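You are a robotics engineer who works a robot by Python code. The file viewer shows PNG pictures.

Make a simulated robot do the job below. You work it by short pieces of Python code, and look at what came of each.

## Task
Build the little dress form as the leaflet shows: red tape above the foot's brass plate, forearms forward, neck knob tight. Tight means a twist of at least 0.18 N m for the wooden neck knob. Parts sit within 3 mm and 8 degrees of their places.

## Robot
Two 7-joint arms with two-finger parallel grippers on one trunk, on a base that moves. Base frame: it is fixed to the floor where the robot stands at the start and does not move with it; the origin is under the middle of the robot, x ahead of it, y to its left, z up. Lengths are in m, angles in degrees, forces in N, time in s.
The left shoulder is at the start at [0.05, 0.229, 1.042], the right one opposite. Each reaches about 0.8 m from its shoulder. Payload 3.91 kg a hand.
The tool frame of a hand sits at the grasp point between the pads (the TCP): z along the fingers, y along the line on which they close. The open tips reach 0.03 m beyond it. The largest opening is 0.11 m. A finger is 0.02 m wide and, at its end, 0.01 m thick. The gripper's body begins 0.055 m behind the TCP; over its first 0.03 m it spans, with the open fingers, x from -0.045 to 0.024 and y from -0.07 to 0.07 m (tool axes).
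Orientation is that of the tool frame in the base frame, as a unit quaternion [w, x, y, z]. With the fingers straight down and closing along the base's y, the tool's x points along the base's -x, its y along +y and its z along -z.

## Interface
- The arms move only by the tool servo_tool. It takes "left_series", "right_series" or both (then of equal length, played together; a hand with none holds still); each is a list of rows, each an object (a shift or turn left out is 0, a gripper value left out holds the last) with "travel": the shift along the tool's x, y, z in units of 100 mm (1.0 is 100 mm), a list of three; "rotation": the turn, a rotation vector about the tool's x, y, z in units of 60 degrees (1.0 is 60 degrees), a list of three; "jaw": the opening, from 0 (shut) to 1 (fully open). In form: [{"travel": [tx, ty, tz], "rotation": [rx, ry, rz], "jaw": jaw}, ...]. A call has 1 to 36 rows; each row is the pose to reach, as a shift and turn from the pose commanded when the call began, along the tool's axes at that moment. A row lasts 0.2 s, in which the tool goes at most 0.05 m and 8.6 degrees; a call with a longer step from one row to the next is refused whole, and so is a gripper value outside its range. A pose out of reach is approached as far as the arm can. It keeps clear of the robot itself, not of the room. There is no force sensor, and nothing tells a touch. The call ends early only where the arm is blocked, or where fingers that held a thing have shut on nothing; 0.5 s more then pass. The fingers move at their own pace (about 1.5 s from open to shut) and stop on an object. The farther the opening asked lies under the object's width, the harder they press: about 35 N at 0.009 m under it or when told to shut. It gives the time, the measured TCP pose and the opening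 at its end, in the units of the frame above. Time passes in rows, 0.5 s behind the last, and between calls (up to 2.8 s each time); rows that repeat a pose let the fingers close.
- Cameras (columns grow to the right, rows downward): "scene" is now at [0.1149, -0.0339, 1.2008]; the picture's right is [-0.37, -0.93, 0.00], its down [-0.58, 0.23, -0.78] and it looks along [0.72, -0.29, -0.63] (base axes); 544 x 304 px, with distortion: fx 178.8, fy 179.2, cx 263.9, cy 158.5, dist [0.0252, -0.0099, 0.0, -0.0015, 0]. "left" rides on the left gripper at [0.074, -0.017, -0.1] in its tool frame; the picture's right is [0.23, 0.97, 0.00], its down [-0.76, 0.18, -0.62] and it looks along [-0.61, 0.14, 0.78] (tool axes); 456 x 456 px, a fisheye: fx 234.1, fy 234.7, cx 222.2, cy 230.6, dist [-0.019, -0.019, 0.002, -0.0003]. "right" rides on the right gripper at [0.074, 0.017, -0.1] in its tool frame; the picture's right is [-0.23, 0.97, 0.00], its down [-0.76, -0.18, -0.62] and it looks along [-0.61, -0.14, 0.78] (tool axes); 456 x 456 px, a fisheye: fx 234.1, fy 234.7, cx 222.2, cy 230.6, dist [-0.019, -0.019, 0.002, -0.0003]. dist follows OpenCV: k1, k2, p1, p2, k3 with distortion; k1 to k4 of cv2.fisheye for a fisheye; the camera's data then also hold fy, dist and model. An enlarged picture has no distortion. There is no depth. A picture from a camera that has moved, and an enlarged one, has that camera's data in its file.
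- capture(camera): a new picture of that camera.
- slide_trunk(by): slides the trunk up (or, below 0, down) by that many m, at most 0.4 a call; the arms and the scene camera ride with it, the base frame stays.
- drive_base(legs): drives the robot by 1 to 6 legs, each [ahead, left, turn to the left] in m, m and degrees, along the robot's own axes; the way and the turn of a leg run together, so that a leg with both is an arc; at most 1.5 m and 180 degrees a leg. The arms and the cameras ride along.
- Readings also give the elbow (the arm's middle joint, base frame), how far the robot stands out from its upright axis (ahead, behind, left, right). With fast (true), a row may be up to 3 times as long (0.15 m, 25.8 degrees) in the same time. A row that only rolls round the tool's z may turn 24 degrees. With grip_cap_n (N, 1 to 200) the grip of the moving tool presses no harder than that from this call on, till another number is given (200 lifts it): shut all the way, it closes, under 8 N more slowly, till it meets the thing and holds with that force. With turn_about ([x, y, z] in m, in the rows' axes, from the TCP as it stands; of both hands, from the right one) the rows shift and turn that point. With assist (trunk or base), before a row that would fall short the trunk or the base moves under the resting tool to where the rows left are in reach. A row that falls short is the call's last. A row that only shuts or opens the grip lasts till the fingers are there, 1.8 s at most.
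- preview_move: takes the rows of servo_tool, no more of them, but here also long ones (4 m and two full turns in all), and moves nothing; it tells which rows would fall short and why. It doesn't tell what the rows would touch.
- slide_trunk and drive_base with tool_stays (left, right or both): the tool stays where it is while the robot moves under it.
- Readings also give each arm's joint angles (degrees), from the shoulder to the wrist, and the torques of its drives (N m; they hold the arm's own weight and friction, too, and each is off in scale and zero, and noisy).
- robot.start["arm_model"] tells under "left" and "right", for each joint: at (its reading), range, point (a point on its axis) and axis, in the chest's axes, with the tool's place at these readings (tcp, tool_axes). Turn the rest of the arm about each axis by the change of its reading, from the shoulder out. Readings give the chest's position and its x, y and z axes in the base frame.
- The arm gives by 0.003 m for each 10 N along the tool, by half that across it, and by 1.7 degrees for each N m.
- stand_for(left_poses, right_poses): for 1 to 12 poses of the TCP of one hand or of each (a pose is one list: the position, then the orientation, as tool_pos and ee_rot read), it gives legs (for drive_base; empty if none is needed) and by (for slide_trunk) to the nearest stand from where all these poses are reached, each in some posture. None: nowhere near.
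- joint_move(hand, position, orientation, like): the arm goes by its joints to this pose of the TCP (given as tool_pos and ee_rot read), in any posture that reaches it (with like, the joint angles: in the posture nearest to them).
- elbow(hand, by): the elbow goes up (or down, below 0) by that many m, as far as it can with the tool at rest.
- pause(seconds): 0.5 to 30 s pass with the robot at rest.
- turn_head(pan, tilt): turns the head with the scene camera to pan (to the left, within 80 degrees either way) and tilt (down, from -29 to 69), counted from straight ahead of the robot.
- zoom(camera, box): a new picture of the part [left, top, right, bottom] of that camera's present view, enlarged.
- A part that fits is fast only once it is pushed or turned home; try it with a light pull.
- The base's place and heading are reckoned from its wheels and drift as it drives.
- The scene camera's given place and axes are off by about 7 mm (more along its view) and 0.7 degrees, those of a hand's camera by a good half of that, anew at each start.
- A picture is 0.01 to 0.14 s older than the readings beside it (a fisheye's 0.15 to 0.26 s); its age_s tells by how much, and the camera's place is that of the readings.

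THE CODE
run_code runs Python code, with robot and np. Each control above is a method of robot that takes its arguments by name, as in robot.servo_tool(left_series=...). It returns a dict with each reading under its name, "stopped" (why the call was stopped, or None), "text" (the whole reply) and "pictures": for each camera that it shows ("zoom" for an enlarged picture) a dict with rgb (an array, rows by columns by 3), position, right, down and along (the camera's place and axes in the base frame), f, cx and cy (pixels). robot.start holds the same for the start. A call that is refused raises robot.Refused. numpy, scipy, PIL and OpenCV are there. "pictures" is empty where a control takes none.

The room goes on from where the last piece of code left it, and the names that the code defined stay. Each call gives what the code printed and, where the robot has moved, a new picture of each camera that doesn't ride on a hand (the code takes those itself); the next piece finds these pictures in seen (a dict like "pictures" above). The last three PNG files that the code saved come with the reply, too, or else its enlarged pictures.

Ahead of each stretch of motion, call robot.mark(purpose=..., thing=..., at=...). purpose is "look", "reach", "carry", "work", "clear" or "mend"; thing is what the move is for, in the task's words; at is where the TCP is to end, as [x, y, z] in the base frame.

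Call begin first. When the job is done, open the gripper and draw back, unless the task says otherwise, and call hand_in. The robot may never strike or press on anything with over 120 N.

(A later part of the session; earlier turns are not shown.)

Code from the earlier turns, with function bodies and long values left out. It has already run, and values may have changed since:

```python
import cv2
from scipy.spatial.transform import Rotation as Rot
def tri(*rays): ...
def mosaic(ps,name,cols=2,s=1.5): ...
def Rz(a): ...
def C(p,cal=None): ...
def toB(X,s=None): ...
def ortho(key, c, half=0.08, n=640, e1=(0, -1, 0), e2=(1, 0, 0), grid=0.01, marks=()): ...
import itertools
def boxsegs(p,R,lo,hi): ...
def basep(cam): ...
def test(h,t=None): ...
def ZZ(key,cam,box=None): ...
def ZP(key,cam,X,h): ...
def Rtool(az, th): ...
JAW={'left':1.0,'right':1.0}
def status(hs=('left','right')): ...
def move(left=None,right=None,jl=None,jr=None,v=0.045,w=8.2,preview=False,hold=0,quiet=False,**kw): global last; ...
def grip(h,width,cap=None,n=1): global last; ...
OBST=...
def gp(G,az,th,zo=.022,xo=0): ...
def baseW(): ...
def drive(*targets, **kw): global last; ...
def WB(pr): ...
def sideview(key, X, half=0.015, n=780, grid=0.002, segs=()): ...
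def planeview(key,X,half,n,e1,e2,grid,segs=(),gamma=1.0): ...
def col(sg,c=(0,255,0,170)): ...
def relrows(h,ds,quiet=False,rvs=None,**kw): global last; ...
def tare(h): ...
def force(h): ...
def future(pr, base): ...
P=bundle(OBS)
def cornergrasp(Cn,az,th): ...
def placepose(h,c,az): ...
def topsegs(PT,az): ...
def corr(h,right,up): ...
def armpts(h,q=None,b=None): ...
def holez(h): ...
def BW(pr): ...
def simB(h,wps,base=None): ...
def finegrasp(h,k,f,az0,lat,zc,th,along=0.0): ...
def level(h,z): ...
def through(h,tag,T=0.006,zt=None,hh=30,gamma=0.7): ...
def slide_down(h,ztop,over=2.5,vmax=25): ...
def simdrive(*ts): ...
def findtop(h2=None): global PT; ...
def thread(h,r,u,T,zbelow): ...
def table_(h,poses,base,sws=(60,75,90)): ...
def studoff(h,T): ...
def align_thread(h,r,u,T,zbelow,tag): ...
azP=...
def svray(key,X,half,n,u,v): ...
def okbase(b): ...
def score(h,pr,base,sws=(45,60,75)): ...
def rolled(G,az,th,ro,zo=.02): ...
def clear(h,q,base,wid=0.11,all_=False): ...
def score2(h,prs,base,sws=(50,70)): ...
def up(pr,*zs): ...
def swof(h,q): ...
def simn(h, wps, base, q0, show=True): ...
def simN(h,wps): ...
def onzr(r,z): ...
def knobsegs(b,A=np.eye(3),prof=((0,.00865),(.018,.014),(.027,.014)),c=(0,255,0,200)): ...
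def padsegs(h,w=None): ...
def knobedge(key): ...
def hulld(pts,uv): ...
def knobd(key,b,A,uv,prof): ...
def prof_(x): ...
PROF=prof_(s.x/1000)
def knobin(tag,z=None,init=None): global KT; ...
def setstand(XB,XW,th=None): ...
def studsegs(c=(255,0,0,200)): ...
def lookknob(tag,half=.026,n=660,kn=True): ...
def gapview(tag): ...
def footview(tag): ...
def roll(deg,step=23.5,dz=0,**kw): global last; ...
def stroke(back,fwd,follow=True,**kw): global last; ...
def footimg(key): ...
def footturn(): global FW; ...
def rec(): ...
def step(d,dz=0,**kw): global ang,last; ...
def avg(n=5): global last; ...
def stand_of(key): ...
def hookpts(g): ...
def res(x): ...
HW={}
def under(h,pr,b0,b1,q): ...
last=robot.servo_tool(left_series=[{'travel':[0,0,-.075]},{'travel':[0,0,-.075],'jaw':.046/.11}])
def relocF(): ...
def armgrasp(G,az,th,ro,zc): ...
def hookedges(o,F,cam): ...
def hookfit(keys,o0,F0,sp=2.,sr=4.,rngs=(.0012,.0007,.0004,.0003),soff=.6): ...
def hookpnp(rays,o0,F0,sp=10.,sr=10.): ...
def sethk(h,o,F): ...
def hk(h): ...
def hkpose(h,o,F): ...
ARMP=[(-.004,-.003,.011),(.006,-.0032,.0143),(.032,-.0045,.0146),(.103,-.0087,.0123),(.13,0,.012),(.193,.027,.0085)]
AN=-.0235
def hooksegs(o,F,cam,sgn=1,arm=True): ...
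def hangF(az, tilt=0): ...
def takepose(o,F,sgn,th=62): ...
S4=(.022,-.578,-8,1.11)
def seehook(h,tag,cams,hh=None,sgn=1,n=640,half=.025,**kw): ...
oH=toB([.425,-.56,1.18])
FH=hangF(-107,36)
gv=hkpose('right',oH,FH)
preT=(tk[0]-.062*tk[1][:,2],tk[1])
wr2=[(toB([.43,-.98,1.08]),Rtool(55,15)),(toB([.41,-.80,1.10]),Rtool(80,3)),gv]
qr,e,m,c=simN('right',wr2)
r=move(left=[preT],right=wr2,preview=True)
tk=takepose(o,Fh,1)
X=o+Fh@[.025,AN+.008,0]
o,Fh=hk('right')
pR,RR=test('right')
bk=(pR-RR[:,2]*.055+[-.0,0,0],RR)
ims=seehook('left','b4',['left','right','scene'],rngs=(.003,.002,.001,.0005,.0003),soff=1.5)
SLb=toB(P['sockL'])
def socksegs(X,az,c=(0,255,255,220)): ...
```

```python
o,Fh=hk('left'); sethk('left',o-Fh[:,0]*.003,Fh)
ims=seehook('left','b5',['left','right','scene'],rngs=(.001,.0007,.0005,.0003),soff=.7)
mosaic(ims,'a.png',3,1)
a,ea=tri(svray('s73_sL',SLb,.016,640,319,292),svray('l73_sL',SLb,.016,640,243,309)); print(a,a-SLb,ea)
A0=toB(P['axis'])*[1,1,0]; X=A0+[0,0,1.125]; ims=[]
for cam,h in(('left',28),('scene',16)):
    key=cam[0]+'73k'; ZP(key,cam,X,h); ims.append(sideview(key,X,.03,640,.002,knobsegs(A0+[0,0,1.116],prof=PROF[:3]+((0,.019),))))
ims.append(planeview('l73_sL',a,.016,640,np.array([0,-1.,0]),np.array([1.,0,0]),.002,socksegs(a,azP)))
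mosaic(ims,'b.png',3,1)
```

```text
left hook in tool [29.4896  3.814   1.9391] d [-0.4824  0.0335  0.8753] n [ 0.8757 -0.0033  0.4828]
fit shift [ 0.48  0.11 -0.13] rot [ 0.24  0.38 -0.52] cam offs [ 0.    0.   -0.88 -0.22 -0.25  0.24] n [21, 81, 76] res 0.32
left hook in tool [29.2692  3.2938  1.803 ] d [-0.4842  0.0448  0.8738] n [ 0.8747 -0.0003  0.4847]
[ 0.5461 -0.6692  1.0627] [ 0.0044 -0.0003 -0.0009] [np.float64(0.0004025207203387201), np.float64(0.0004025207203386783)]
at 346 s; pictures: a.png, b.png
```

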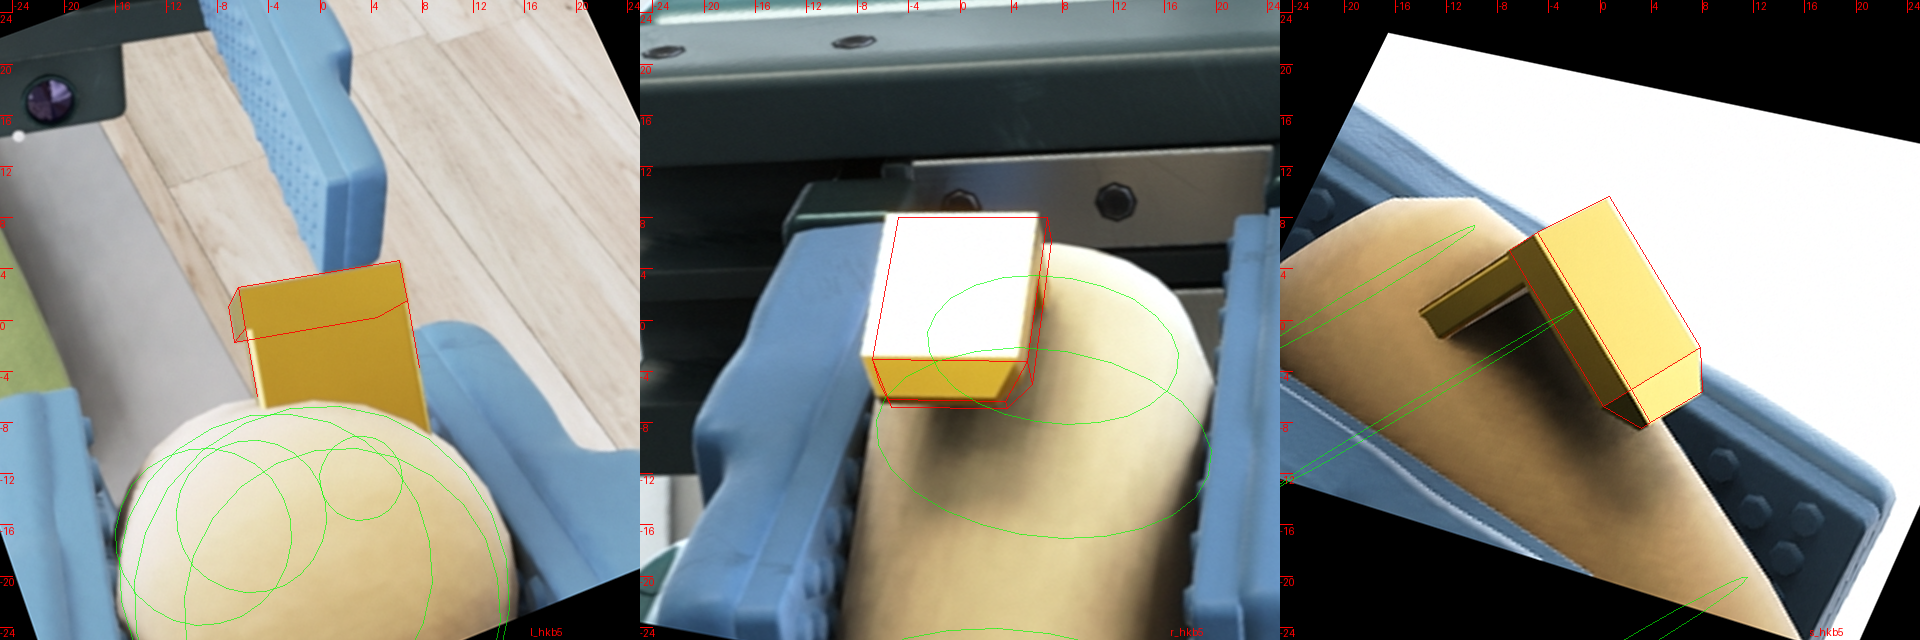

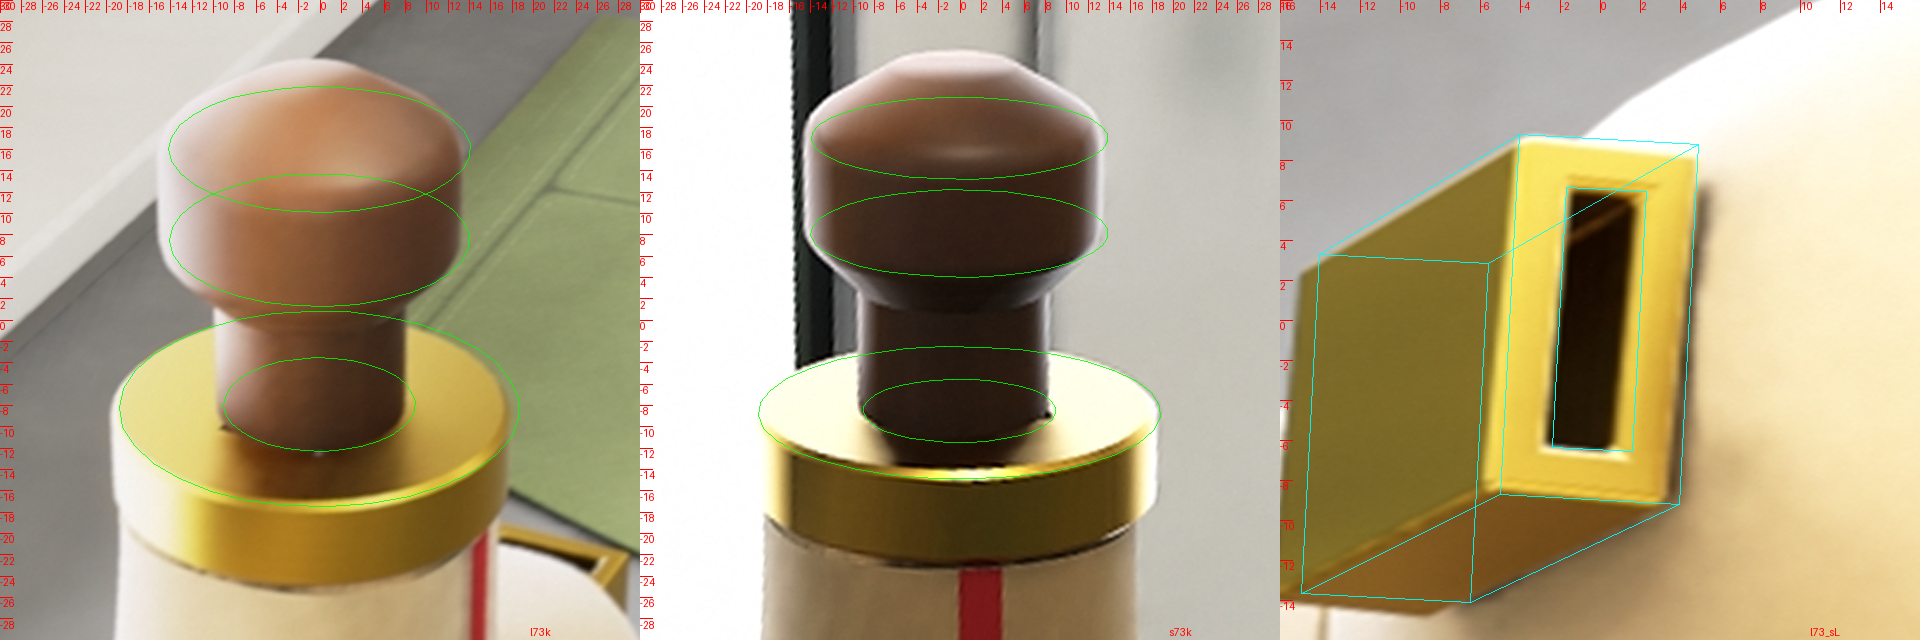

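```python
SK=a.copy(); azS=84.3; FS=hangF(azS-180)
oS=SK+FS[:,1]*.0015+[0,0,.003]
hv=hkpose('left',oS+[0,0,.018],FS)
wl=[hkpose('left',np.array([.48,-.605,1.135]),hangF(-100,4)),(hv[0]+[-.004,.012,.006],hv[1]),hv]
pR,RR=test('right'); wr=[(np.array([.39,-.72,1.095]),RR),(np.array([.39,-.735,1.04]),Rtool(70,0))]
simN('left',wl); simN('right',wr); r=move(left=wl,right=wr,preview=True)
def lookhang(h,tag,cams=('scene','left','right'),sgn=1,half=.022):
    o,F=hk(h); X=SK+[0,0,.006]; ims=[]
    for cam in cams:
        key=cam[0]+'_hg'+tag; b=C(basep(cam)); ZP(key,cam,X,max(10,.03*b['f']/np.linalg.norm(b['position']-X)))
        sg=hooksegs(o,F,C(key)['position'],sgn,False)+socksegs(SK,azS,(0,255,255,130))
        ims.append(planeview(key,SK,half*.75,640,np.cross(F[:,1],[0,0,1]),F[:,1]*[1,1,0],.002,sg) if cam==h else sideview(key,X,half,640,.002,sg))
    tip=o+F@[.017,-.0015,0]; print('tip - slot, in d n s (mm)',FS.T@(tip-SK)*1000,'turn',np.degrees(Rot.from_matrix(FS.T@F).as_rotvec()))
    return ims
if 'every row' in r['text']:
    robot.mark(purpose='carry',thing='arm',at=hkpose('left',oS,FS)[0].tolist())
    ok=move(left=wl,right=wr)
    mosaic(lookhang('left','1'),'a.png',3,1)
```

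```text
left err 0.0000 margin 22 clear 0.069 ('cam', 'top', 11) of 11 end 0.069 ('cam', 'top') q [ 90.  18. -65.  73. -84.  88. -31.] sw 70
right err 0.0000 margin 21 clear 0.045 ('body', 'form', 0) of 6 end 0.081 ('body', 'form') q [ 49.  69. -57. 123. -19.  29. -85.] sw 81
9 rows: every row is in reach
t 348.2 stopped None base [0.013, -0.5647, -9.1] chest 1.1101
left [ 0.5526 -0.6438  1.0718] az -95.82 th 60.99 roll -2.58 w 0.0282 
  q [88.8, 16.7, -62.6, 72.1, -86.4, 89.4, -31.6] tau [10.05, 1.22, 7.02, 0.2, -0.12, -0.74, 0.03] elbow [0.4082, -0.3216, 1.1119]
right [ 0.3895 -0.7364  1.0393] az 70.07 th -0.18 roll -0.05 w 0.0549 
  q [49.1, 68.9, -57.6, 122.7, -18.1, 29.6, -86.2] tau [5.86, 3.99, 4.04, 1.5, 0.31, -0.12, 0.03] elbow [0.0826, -1.0937, 1.0372]
tip - slot, in d n s (mm) [-4.5303 -0.9555 -0.0046] turn [ 0.1056  0.0122 -0.0041]
at 348 s; pictures: scene, a.png
```

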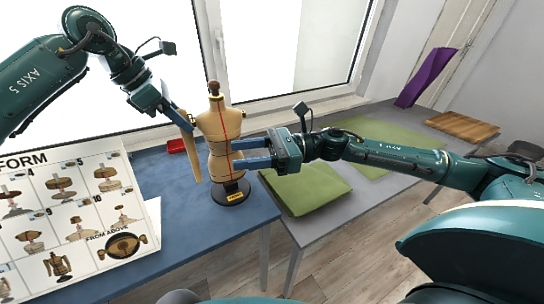

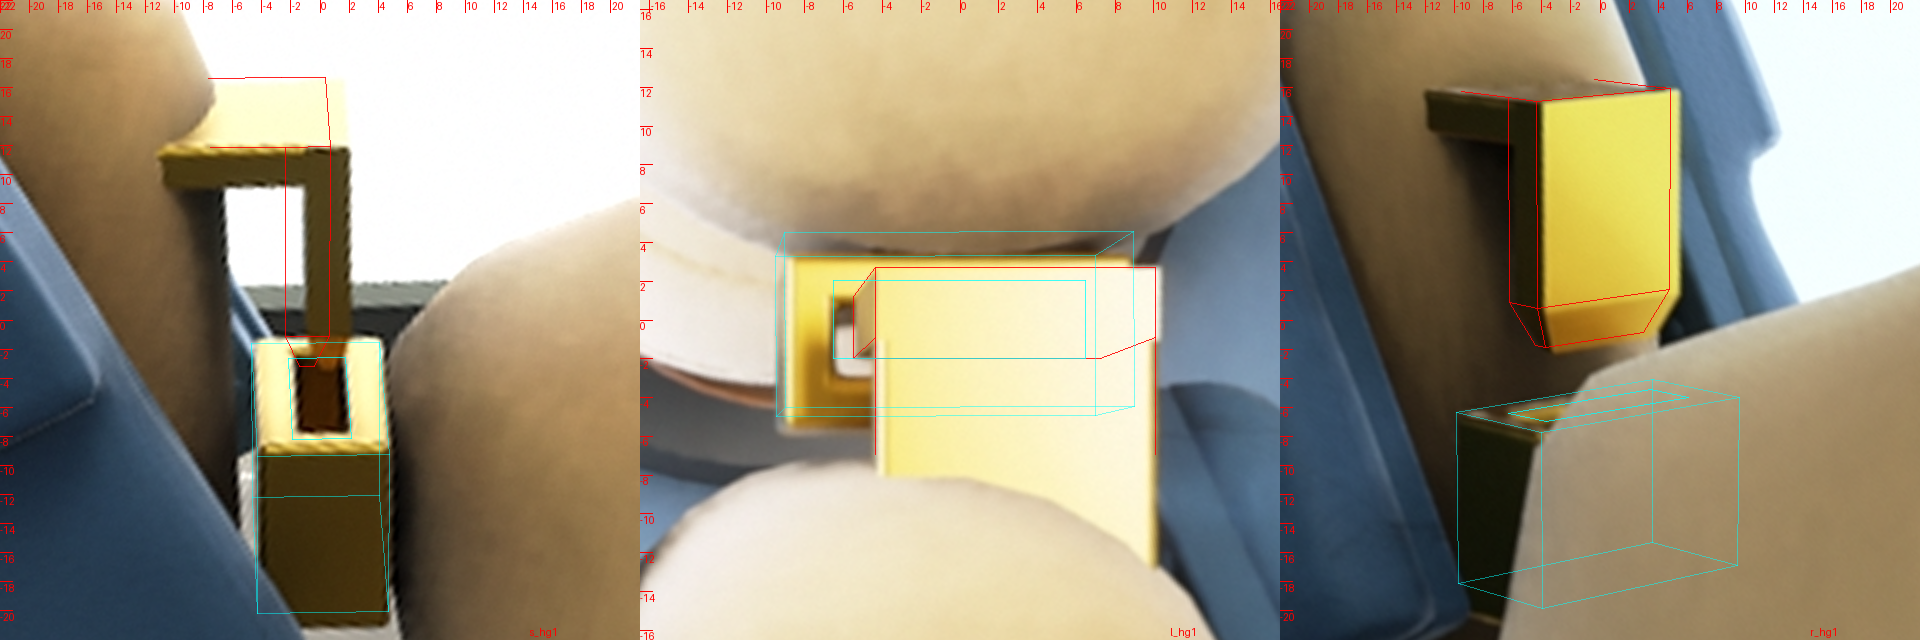

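```python
tare('left'); d=-.25*FS[:,1]
relrows('left',[d+[0,0,-z] for z in(2.5,6,10)],quiet=True); F1=force('left')
if abs(F1[2])<2.5:
    relrows('left',[[0,0,-z] for z in(4,8,11.5)]); force('left')
mosaic(lookhang('left','2'),'a.png',3,1)
```

```text
pushes with [ 0.3  0.4 -0.2]
t 350.2 stopped None base [0.013, -0.5648, -9.1] chest 1.1101
left [ 0.5523 -0.6435  1.0533] az -95.69 th 60.62 roll -2.77 w 0.0282 
  q [86.6, 17.8, -63.1, 74.0, -87.2, 87.5, -31.8] tau [8.27, 1.02, 4.8, -0.06, -0.34, -0.21, 0.05] elbow [0.4113, -0.3164, 1.1028]
  moved mm [-0.6  1.4 -7.9]
  pushes with [-0.2  0.1 -4.9]
tip - slot, in d n s (mm) [13.7923 -1.2138  0.2667] turn [-0.0077  0.2004  0.3624]
at 350 s; pictures: scene, a.png
```

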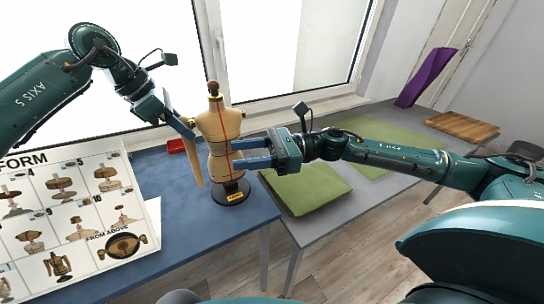

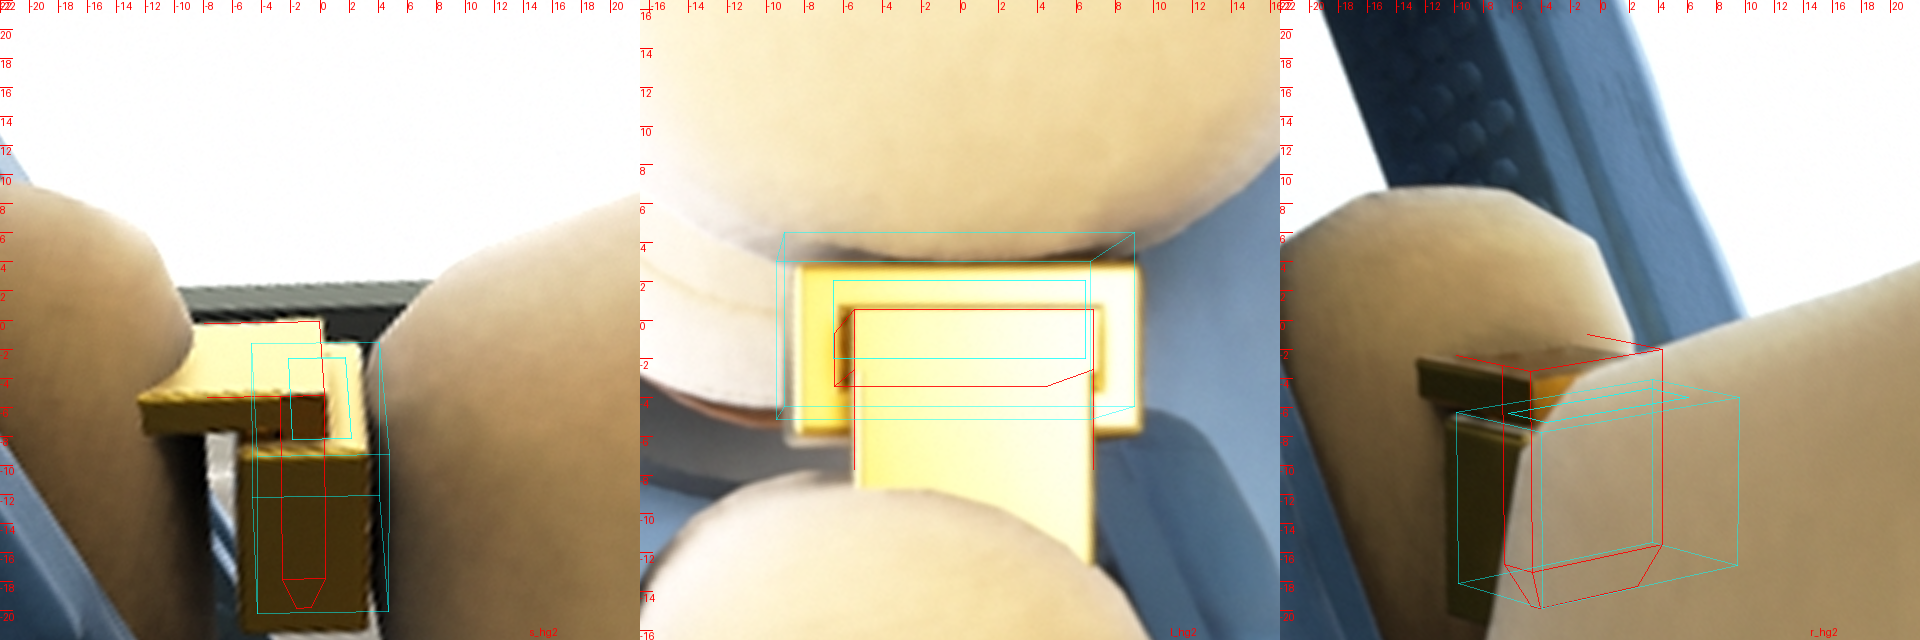

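```python
ims=[]; fw=-Rz(azP-90)[:,0]; lf=Rz(azP)[:,0]
for z in(1.08,.99,.89):
    X=A0+[0,0,z]+fw*.03
    for cam in('scene','right'):
        key=cam[0]+'_tp%d'%(z*100); b=C(basep(cam)); ZP(key,cam,X,.055*b['f']/np.linalg.norm(b['position']-X))
        sg=[(A0+[0,0,zz]+fw*.015,A0+[0,0,zz]+fw*.055,(0,255,0,200)) for zz in(.866,.9,.9355,.9837,1.0338,1.0815,1.107)]
        ims.append(sideview(key,X,.05,640,.005,sg))
mosaic(ims[::2]+ims[1::2],'a.png',3,1)
```

```text
at 350 s; pictures: a.png
```

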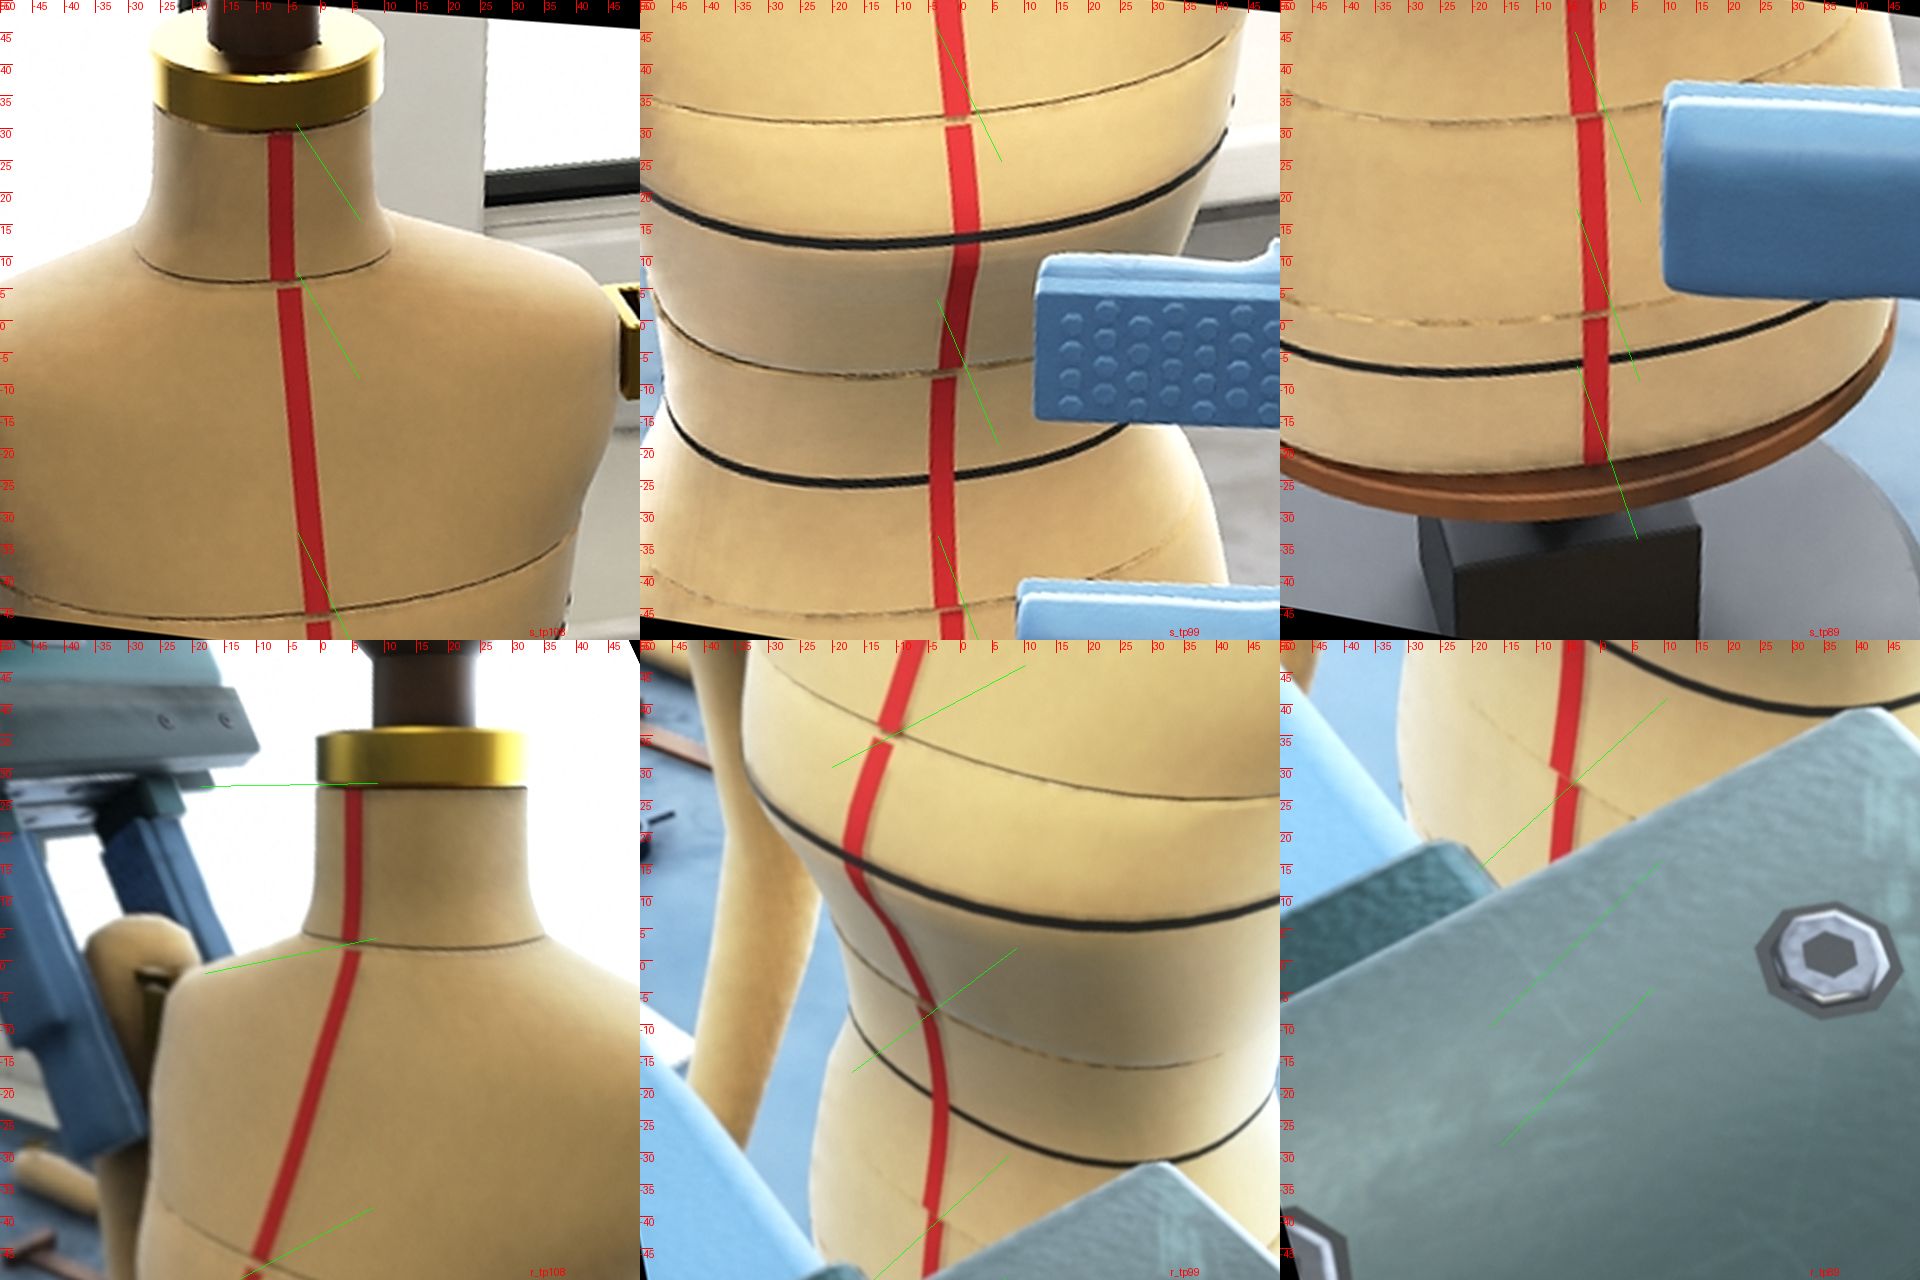

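```python
p,R=test('left'); dv=((Rz(2.9)-np.eye(3))@(p-A0))*1000*[1,1,0]+[-.5,-1.1,0]; print(dv)
robot.mark(purpose='work',thing='arm',at=(p+dv/1000).tolist())
relrows('left',[dv*.3+[0,0,2.8],dv*.7+[0,0,2.8],dv+[0,0,2.8]],rvs=[[0,0,2.9*t] for t in(.3,.7,1)]); force('left')
SK=toB(P['sockL'])-[0,0,.001]; azS=azP; FS=hangF(azS-180)
ims=lookhang('left','3',('scene','left'))
def tapeview(z,cam='scene'):
    X=A0+[0,0,z]+fw*.03; key=cam[0]+'_tp%d'%(z*100); b=C(basep(cam)); ZP(key,cam,X,.055*b['f']/np.linalg.norm(b['position']-X))
    return sideview(key,X,.05,640,.005,[(A0+[0,0,zz]+fw*.015,A0+[0,0,zz]+fw*.055,(0,255,0,200)) for zz in(.866,.9,.9355,.9837,1.0338,1.0815,1.107)])
mosaic(ims+[tapeview(.89)],'a.png',3,1)
```

```text
[-5.0605 -0.5251  0.    ]
t 351.1 stopped None base [0.013, -0.5648, -9.1] chest 1.1101
left [ 0.5481 -0.6449  1.0543] az -92.91 th 61.02 roll -2.89 w 0.0282 
  q [86.7, 18.5, -63.6, 76.6, -88.4, 86.9, -27.3] tau [8.91, 0.92, 5.91, 0.08, -0.19, -0.49, 0.12] elbow [0.4098, -0.3123, 1.1018]
  moved mm [-4.2 -1.4  1. ]
  pushes with [-0.1 -0.3 -2.7]
tip - slot, in d n s (mm) [12.9173  0.6525 -1.3553] turn [-0.152   0.3241 -0.04  ]
at 351 s; pictures: scene, a.png
```

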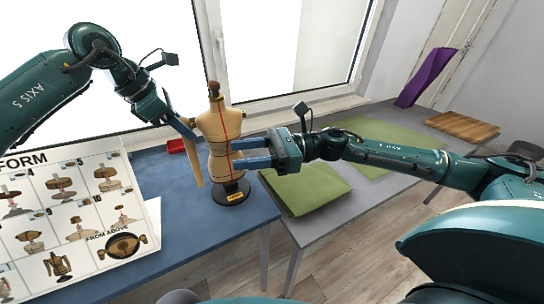

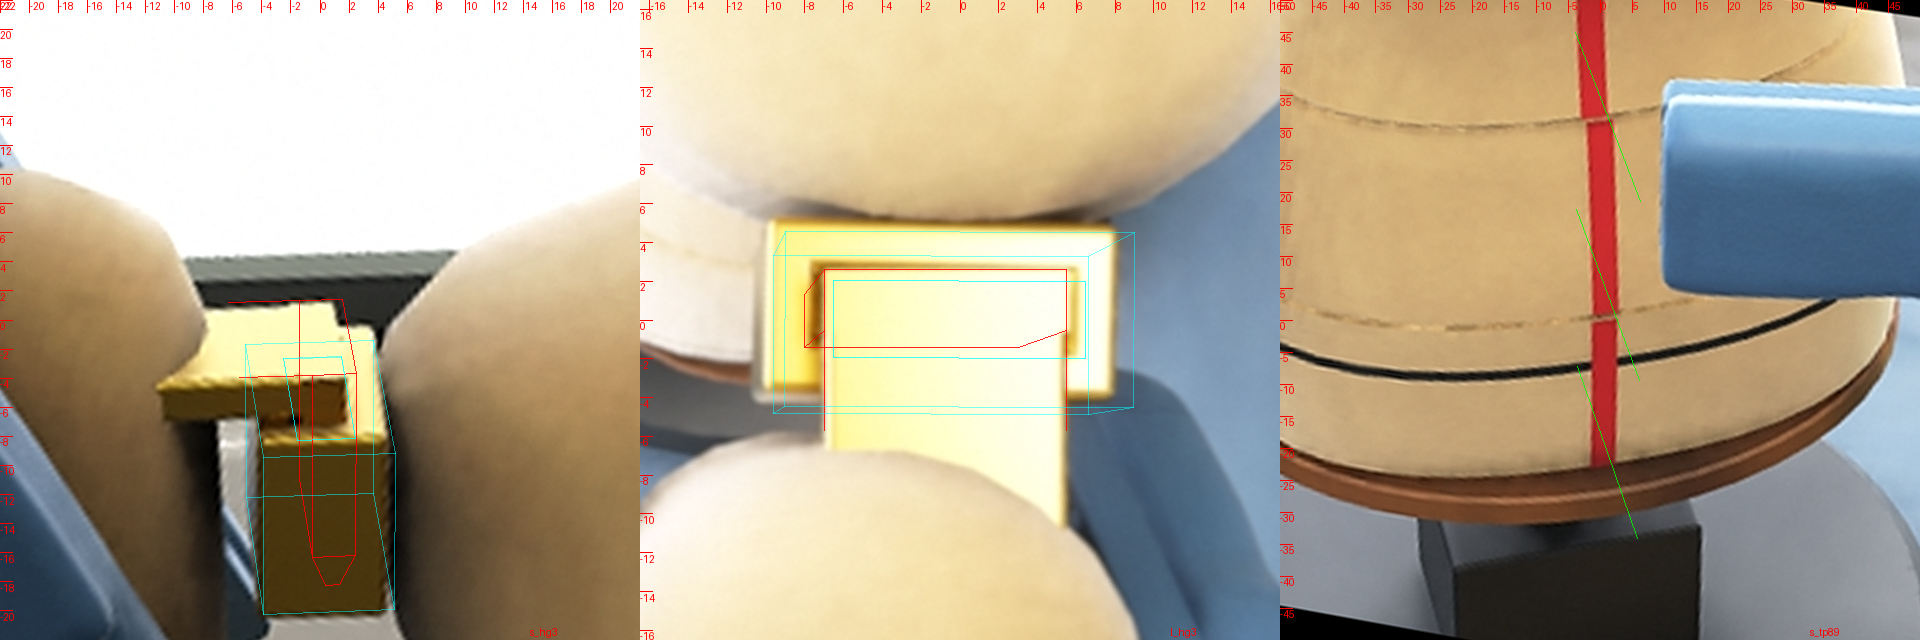

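```python
oB,FB=BW(hk('left')); aa=np.linspace(0,2*np.pi,8,endpoint=False); AP=np.array(ARMP)
def armcloud(o,F,sgn): return np.array([o+F@[d,AN+np.interp(d,AP[:,0],AP[:,2])*np.cos(t),sgn*np.interp(d,AP[:,0],AP[:,1])+np.interp(d,AP[:,0],AP[:,2])*np.sin(t)] for d in np.linspace(-.008,.195,12) for t in aa])
OBST['armB']=armcloud(oB,FB,1)
OBST['back']=np.array([[.99+.025*(y+.24),y,z] for y in np.arange(-1,.4,.03) for z in np.arange(.8,1.4,.03)])
oA,FA=HW['A']; GA=oA+FA@[.080,AN,.0073]; GA[2]=.7945; print(GA)
out=[]
for b in itertools.product((.13,.155),(-.2,-.15,-.1,-.05,0),(-65,-55,-45,-35),(1.11,)):
    for th in(100,106,112,118):
        pr=gp(GA,85.2,th,.022); out.append((score2('left',up(pr,0,.05),b,(60,70,80)),b,th))
for th in(100,106,112,118):
    for o in sorted([x for x in out if x[2]==th],key=lambda x:-x[0][0])[:4]: print(*o)
```

```text
[ 0.8834 -0.2401  0.7945]
(21.0, 80, [59.0, 70.0, -55.0, 61.0, -95.0, 83.0, 137.0], 0.035, ('body', 'back')) (0.155, -0.05, -65, 1.11) 100
(21.0, 80, [70.0, 62.0, -65.0, 52.0, -95.0, 82.0, 137.0], 0.035, ('body', 'back')) (0.155, 0, -65, 1.11) 100
(19.4, 60, [60.0, 46.0, -43.0, 44.0, -114.0, 85.0, 130.0], 0.032, ('upper', 'leaf')) (0.155, -0.05, -55, 1.11) 100
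(14.8, 60, [50.0, 52.0, -34.0, 54.0, -114.0, 87.0, 130.0], 0.025, ('upper', 'leaf')) (0.155, -0.1, -55, 1.11) 100
(20.1, 80, [65.0, 65.0, -61.0, 55.0, -91.0, 77.0, 136.0], 0.033, ('body', 'back')) (0.155, 0, -65, 1.11) 106
(20.0, 60, [60.0, 56.0, -38.0, 43.0, -108.0, 85.0, 128.0], 0.033, ('body', 'back')) (0.13, 0, -65, 1.11) 106
(20.0, 60, [51.0, 57.0, -32.0, 60.0, -107.0, 89.0, 131.0], 0.033, ('body', 'back')) (0.155, -0.1, -55, 1.11) 106
(20.0, 80, [52.0, 73.0, -48.0, 63.0, -91.0, 78.0, 136.0], 0.033, ('body', 'back')) (0.155, -0.05, -65, 1.11) 106
(20.0, 80, [14.0, 78.0, -10.0, 70.0, -86.0, 75.0, 130.0], 0.033, ('body', 'back')) (0.155, -0.1, -65, 1.11) 112
(19.9, 80, [54.0, 72.0, -49.0, 55.0, -85.0, 75.0, 127.0], 0.033, ('body', 'back')) (0.13, -0.05, -65, 1.11) 112
(19.9, 60, [60.0, 47.0, -42.0, 36.0, -103.0, 77.0, 119.0], 0.033, ('body', 'back')) (0.13, -0.05, -55, 1.11) 112
(19.9, 60, [54.0, 59.0, -33.0, 46.0, -103.0, 82.0, 127.0], 0.033, ('body', 'back')) (0.13, 0, -65, 1.11) 112
(19.2, 80, [21.0, 77.0, -17.0, 61.0, -79.0, 72.0, 121.0], 0.032, ('body', 'back')) (0.13, -0.1, -65, 1.11) 118
(19.2, 60, [49.0, 60.0, -28.0, 49.0, -98.0, 78.0, 125.0], 0.032, ('body', 'back')) (0.13, 0, -65, 1.11) 118
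(19.2, 80, [41.0, 73.0, -38.0, 66.0, -80.0, 72.0, 123.0], 0.032, ('body', 'back')) (0.155, -0.15, -55, 1.11) 118
(19.2, 60, [55.0, 52.0, -37.0, 56.0, -97.0, 81.0, 122.0], 0.032, ('body', 'back')) (0.155, -0.15, -45, 1.11) 118
at 351 s; pictures: none, as the robot has not moved
```

```python
def aim(R,az,th):
    z=Rtool(az,th)[:,2]; ax=np.cross(R[:,2],z); return Rot.from_rotvec(ax/np.linalg.norm(ax)*np.arccos(R[:,2]@z)).as_matrix()@R
S5=(.15,-.11,-50,1.11); gA=gp(GA,85.2,112,.022)
print(score2('left',up(gA,0,.05),S5,(60,70,80)))
rdyA=(np.array([.85,-.17,1.16]),aim(gA[1],-35,35))
oH2=np.array([.41,-.66,1.17]); FH2=hangF(80,20); tk2=takepose(oH2,FH2,-1); preT2=WB((tk2[0]-.065*tk2[1][:,2],tk2[1]))
pL,RL=test('left'); fl=future(rdyA,S5); print(fl[0])
wl=[(pL+[0,.025,.04],RL),(pL+[-.01,.10,.10],Rtool(-85,52)),fl]
ql=simN('left',wl)[0]; qr=simN('right',[preT2])[0]; b0=baseW()
for h,q in(('left',ql),('right',qr)): print(h,min(clear(h,q,b0+(np.array(S5)-b0)*t) for t in np.linspace(0,1,15)))
q=simn('left',[(gA[0]+[-.01,.02,.16],aim(gA[1],-75,62)),(gA[0]+[0,.005,.05],gA[1]),gA],S5,ql)[0]; print(clear('left',q,S5,all_=True))
r=move(left=wl,right=[preT2],preview=True)
```

```text
(19.9, 60, [52.0, 50.0, -36.0, 51.0, -104.0, 79.0, 122.0], 0.033, ('body', 'back'))
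[ 0.5817 -0.1503  1.1601]
left err 0.1293 margin 1 clear 0.048 ('body', 'armB', 0) of 34 end 0.150 ('body', 'leaf') q [ 128.   85. -101.  104. -111.   70. -171.] sw 74
right err 0.0000 margin 20 clear 0.082 ('body', 'form', 0) of 9 end 0.124 ('body', 'top') q [108.  53. -72. 108. -50.  72. -25.] sw 78
left (np.float64(0.08828176576548641), 'cam', 'leaf')
right (np.float64(0.12009826398217643), 'body', 'top')
left err 0.3433 margin 1 clear 0.031 ('body', 'back', 13) of 16 end 0.032 ('body', 'back') q [  61.   55.  -59.   51.  -88.   72. -171.] sw 77
[(np.float64(0.03220353375806189), 'body', 'back'), (np.float64(0.05386997173157981), 'upper', 'leaf'), (np.float64(0.05942446095167063), 'body', 'table'), (np.float64(0.05948336996934178), 'fore', 'leaf')]
26 rows: left hand would fall short: row 23, 24, 25, 26 (row 23: joint 7 at its end (1 is at the shoulder); short by 0.015 m and 6.0 degrees; another posture of the arm reaches the last pose; with assist the robot looks for a place from which the rows are in reach)
at 351 s; pictures: scene
```

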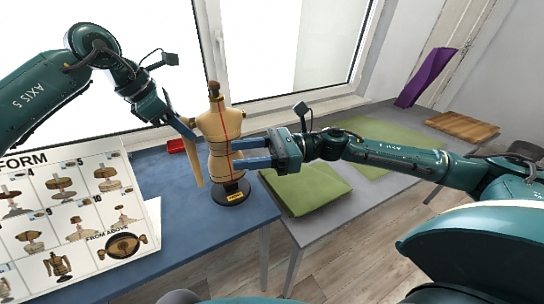

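```python
wl=[(pL+[0,.025,.04],RL),(pL+[-.01,.10,.10],Rtool(-80,52)@Rz(-10)),(np.array([.56,-.36,1.17]),Rtool(-40,42)@Rz(-80)),fl]
ql,e,m,c=simN('left',wl); cl=min(clear('left',ql,b0+(np.array(S5)-b0)*t) for t in np.linspace(0,1,15)); print(cl)
q,e2,m2,c2=simn('left',[(gA[0]+[-.01,.02,.16],aim(gA[1],-75,62)),(gA[0]+[0,.005,.05],gA[1]),gA],S5,ql); print(clear('left',q,S5,all_=True))
r=move(left=wl,right=[preT2],preview=True)
if 'every row' in r['text'] and min(m,m2)>5 and min(c[0],c2[0])>.025:
    robot.mark(purpose='clear',thing='arm',at=fl[0].tolist())
    last=robot.servo_tool(left_series=[{'travel':(RL.T@[0,0,.015]).tolist()},{'travel':(RL.T@[0,0,.015]).tolist(),'jaw':.048/.11}]); JAW['left']=.048/.11
    ims=lookhang('left','4'); mosaic(ims,'a.png',3,1)
    ok=move(left=wl,right=[preT2],jl=.05,jr=.05)
    ZP('s74','scene',A0+[0,.03,.98],62); mosaic([C('s74')],'b.png',1,2.2)
```

```text
left err 0.0000 margin 9 clear 0.047 ('body', 'armB', 0) of 39 end 0.151 ('body', 'leaf') q [  87.   84.  -56.  104. -113.   73.  163.] sw 69
(np.float64(0.08906418900071039), 'body', 'leaf')
left err 0.0000 margin 10 clear 0.033 ('body', 'back', 16) of 16 end 0.033 ('body', 'back') q [ 65.  56. -68.  51. -82.  69. 123.] sw 84
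[(np.float64(0.03324157913243736), 'body', 'back'), (np.float64(0.05472949595209241), 'upper', 'leaf'), (np.float64(0.05924315434966018), 'fore', 'leaf'), (np.float64(0.062307278310314844), 'wrist', 'back')]
30 rows: left hand would fall short: row 25, 26, 27, 28, 29, 30 (row 25: joint 7 at its end (1 is at the shoulder); short by 0.002 m and 44.0 degrees; another posture of the arm reaches the last pose; with assist the robot looks for a place from which the rows are in reach)
at 351 s; pictures: scene
```

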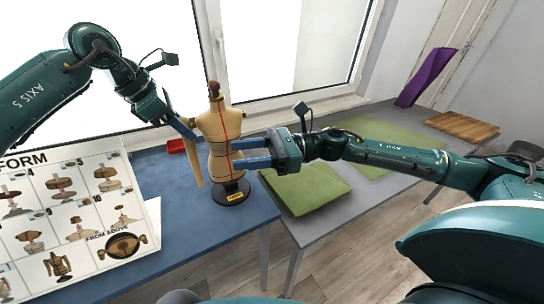

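```python
rdyA=(np.array([.85,-.17,1.16]),aim(gA[1],-35,35)@Rz(60)); fl=future(rdyA,S5)
wl=[(pL+[0,.025,.04],RL),(pL+[-.01,.10,.10],Rtool(-80,52)@Rz(-8)),fl]
print(np.degrees(Rot.from_matrix(RL.T@fl[1]).magnitude()))
ql,e,m,c=simN('left',wl); cl=min(clear('left',ql,b0+(np.array(S5)-b0)*t) for t in np.linspace(0,1,15)); print(cl)
q,e2,m2,c2=simn('left',[(gA[0]+[-.01,.02,.16],aim(gA[1],-75,62)@Rz(18)),(gA[0]+[0,.005,.05],gA[1]),gA],S5,ql); print(clear('left',q,S5,all_=True))
r=move(left=wl,right=[preT2],preview=True)
if 'every row' in r['text'] and min(m,m2)>5 and min(c[0],c2[0])>.025:
    robot.mark(purpose='clear',thing='arm',at=fl[0].tolist())
    last=robot.servo_tool(left_series=[{'travel':(RL.T@[0,0,.015]).tolist()},{'travel':(RL.T@[0,0,.015]).tolist(),'jaw':.048/.11}]); JAW['left']=.048/.11
    ims=lookhang('left','4'); mosaic(ims,'a.png',3,1)
    ok=move(left=wl,right=[preT2],jl=.05,jr=.05)
    ZP('s74','scene',A0+[0,.03,.98],62); mosaic([C('s74')],'b.png',1,2.2)
```

```text
157.53892566300075
left err 0.0000 margin 24 clear 0.047 ('body', 'armB', 0) of 30 end 0.153 ('body', 'leaf') q [  81.   84.  -50.  104. -113.   74.  102.] sw 68
(np.float64(0.07901556220657709), 'body', 'leaf')
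left err 0.0000 margin 38 clear 0.033 ('body', 'back', 17) of 17 end 0.033 ('body', 'back') q [ 62.  55. -61.  51. -87.  71. 123.] sw 79
[(np.float64(0.03324160829848956), 'body', 'back'), (np.float64(0.053379470049908326), 'upper', 'leaf'), (np.float64(0.059052643520605505), 'fore', 'leaf'), (np.float64(0.06230733084008045), 'wrist', 'back')]
23 rows: every row is in reach
tip - slot, in d n s (mm) [11.617   1.1261 -0.2498] turn [-0.1095  0.3534 -0.0228]
t 357.4 stopped None base [0.013, -0.5648, -9.1] chest 1.1097
left [ 0.5796 -0.1503  1.1589] az 63.23 th 52.32 roll 50.40 w 0.0482 
  q [73.2, 83.4, -41.5, 104.3, -114.0, 74.6, 101.9] tau [4.16, 4.25, 6.64, -1.8, -0.68, -0.94, -0.05] elbow [0.1985, -0.0508, 1.1081]
right [ 0.3865 -0.7256  1.1953] az 77.40 th 41.78 roll 2.82 w 0.0518 
  q [108.0, 53.1, -71.0, 108.0, -50.6, 71.9, -23.7] tau [7.08, -2.04, 4.06, -2.69, 0.19, -0.89, -0.05] elbow [0.1773, -1.0652, 1.1767]
at 357 s; pictures: scene, a.png, b.png
```

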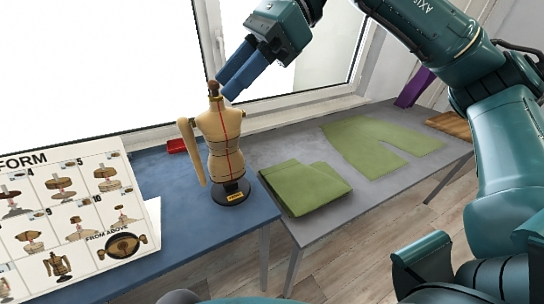

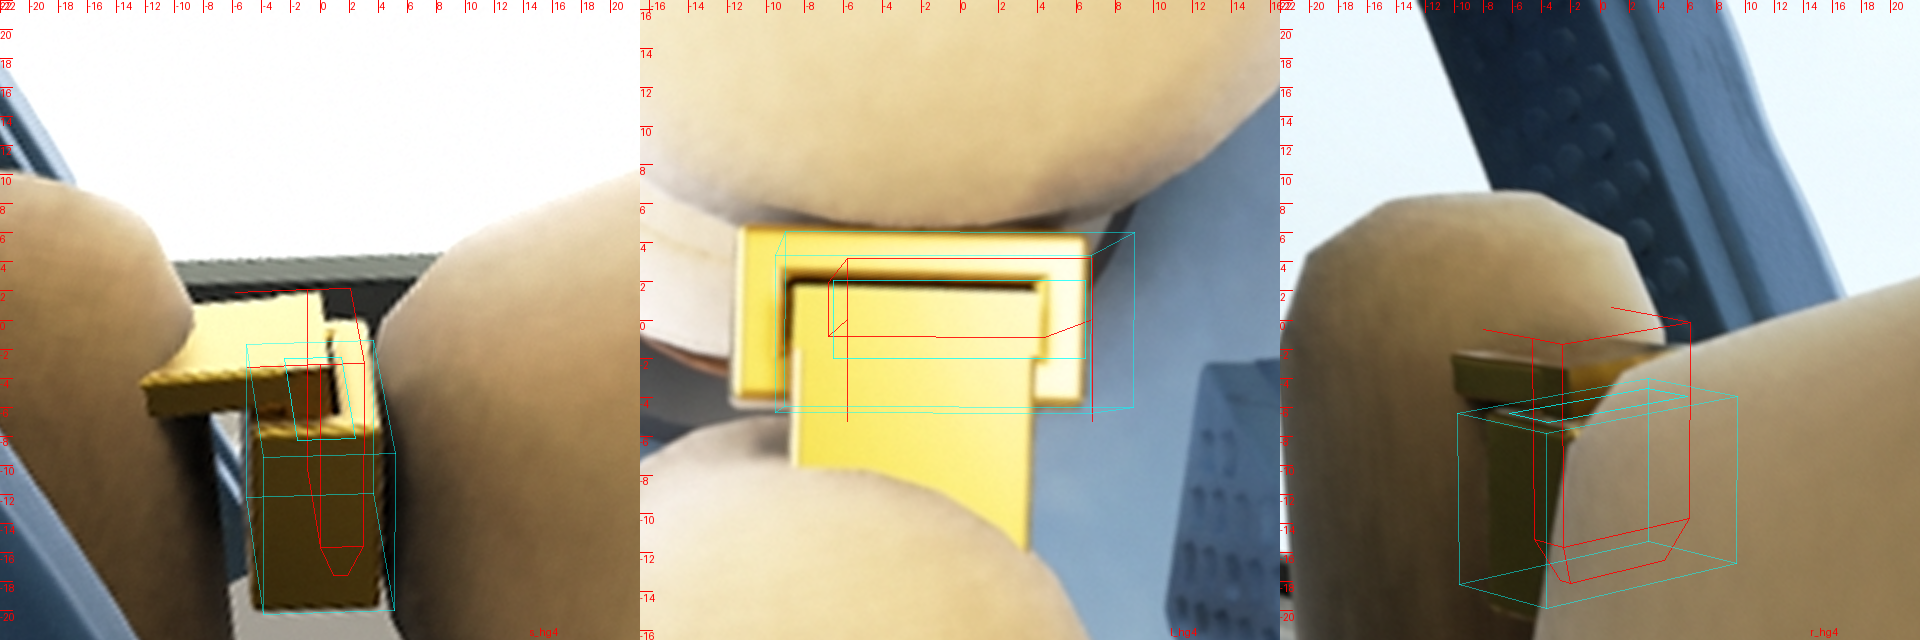

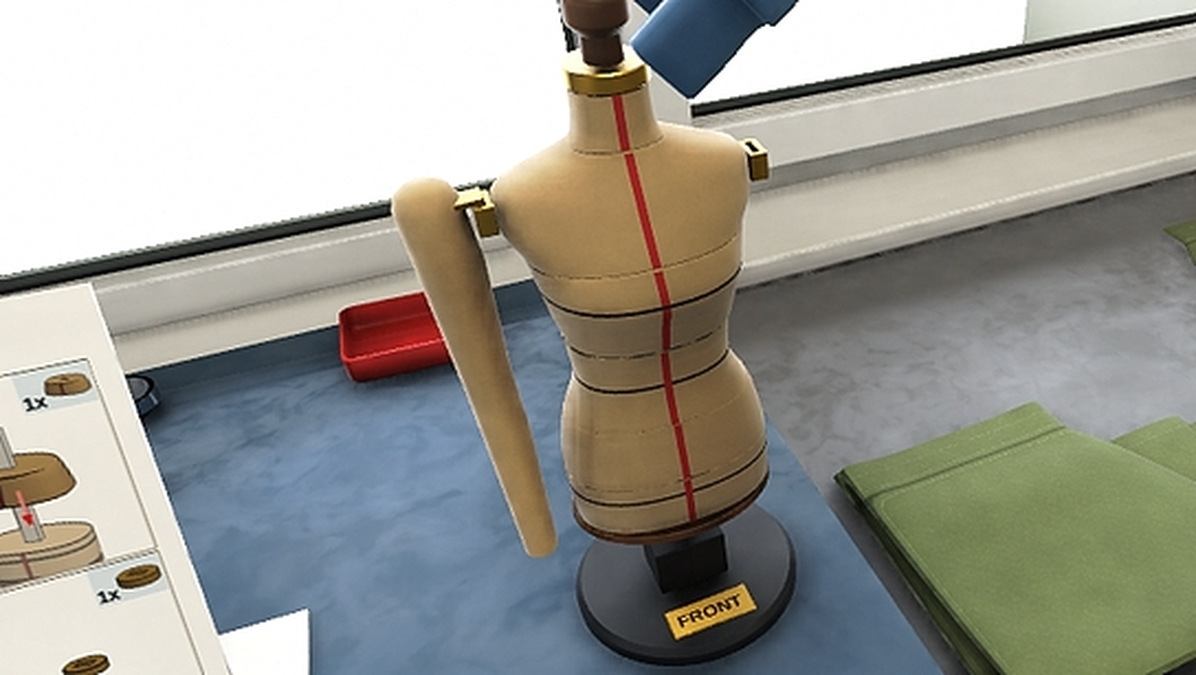

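```python
assert simdrive(S5)>.05
robot.mark(purpose='reach',thing='arm',at=toB(gA[0]).tolist())
drive(S5[:3]); relocF(); status()
ZZ('l75','left'); G=toB(GA); ZP('l75_A','left',G,65)
mosaic([ortho('l75_A',G,.12,800,grid=.01),{'rgb':cv2.resize(C('l75')['rgb'],(800,800))}],'a.png',2,1)
```

```text
left (np.float64(0.07757073929203155), 'body', 'leaf')
right (np.float64(0.12158003072395843), 'body', 'top')
[[ -0.118   0.48  -41.95 ]] None -> [  0.145   -0.1202 -49.7501   1.1099]
plate 0.9641079 [-0.0063 -0.0105  0.    ]
stand [ 0.0051 -0.0024  0.0183] [  0.1511  -0.1096 -49.7501   1.1099]
t 362.1 stopped None base [0.1444, -0.1105, -50.8] chest 1.1099
left [ 0.8424 -0.1788  1.1596] az 21.29 th 52.23 roll 50.35 w 0.0482 
  q [73.2, 83.4, -41.5, 104.3, -114.0, 74.6, 101.9] tau [4.46, 5.19, 6.82, -1.41, -0.69, -0.81, 0.07] elbow [0.6242, 0.1511, 1.1097]
right [ 0.3138 -0.4772  1.1956] az 35.50 th 41.76 roll 2.86 w 0.0518 
  q [108.0, 53.1, -71.0, 108.0, -50.6, 71.8, -23.8] tau [7.03, -1.68, 3.98, -2.57, 0.2, -0.91, -0.07] elbow [-0.0642, -0.5891, 1.176]
at 362 s; pictures: scene, a.png
```

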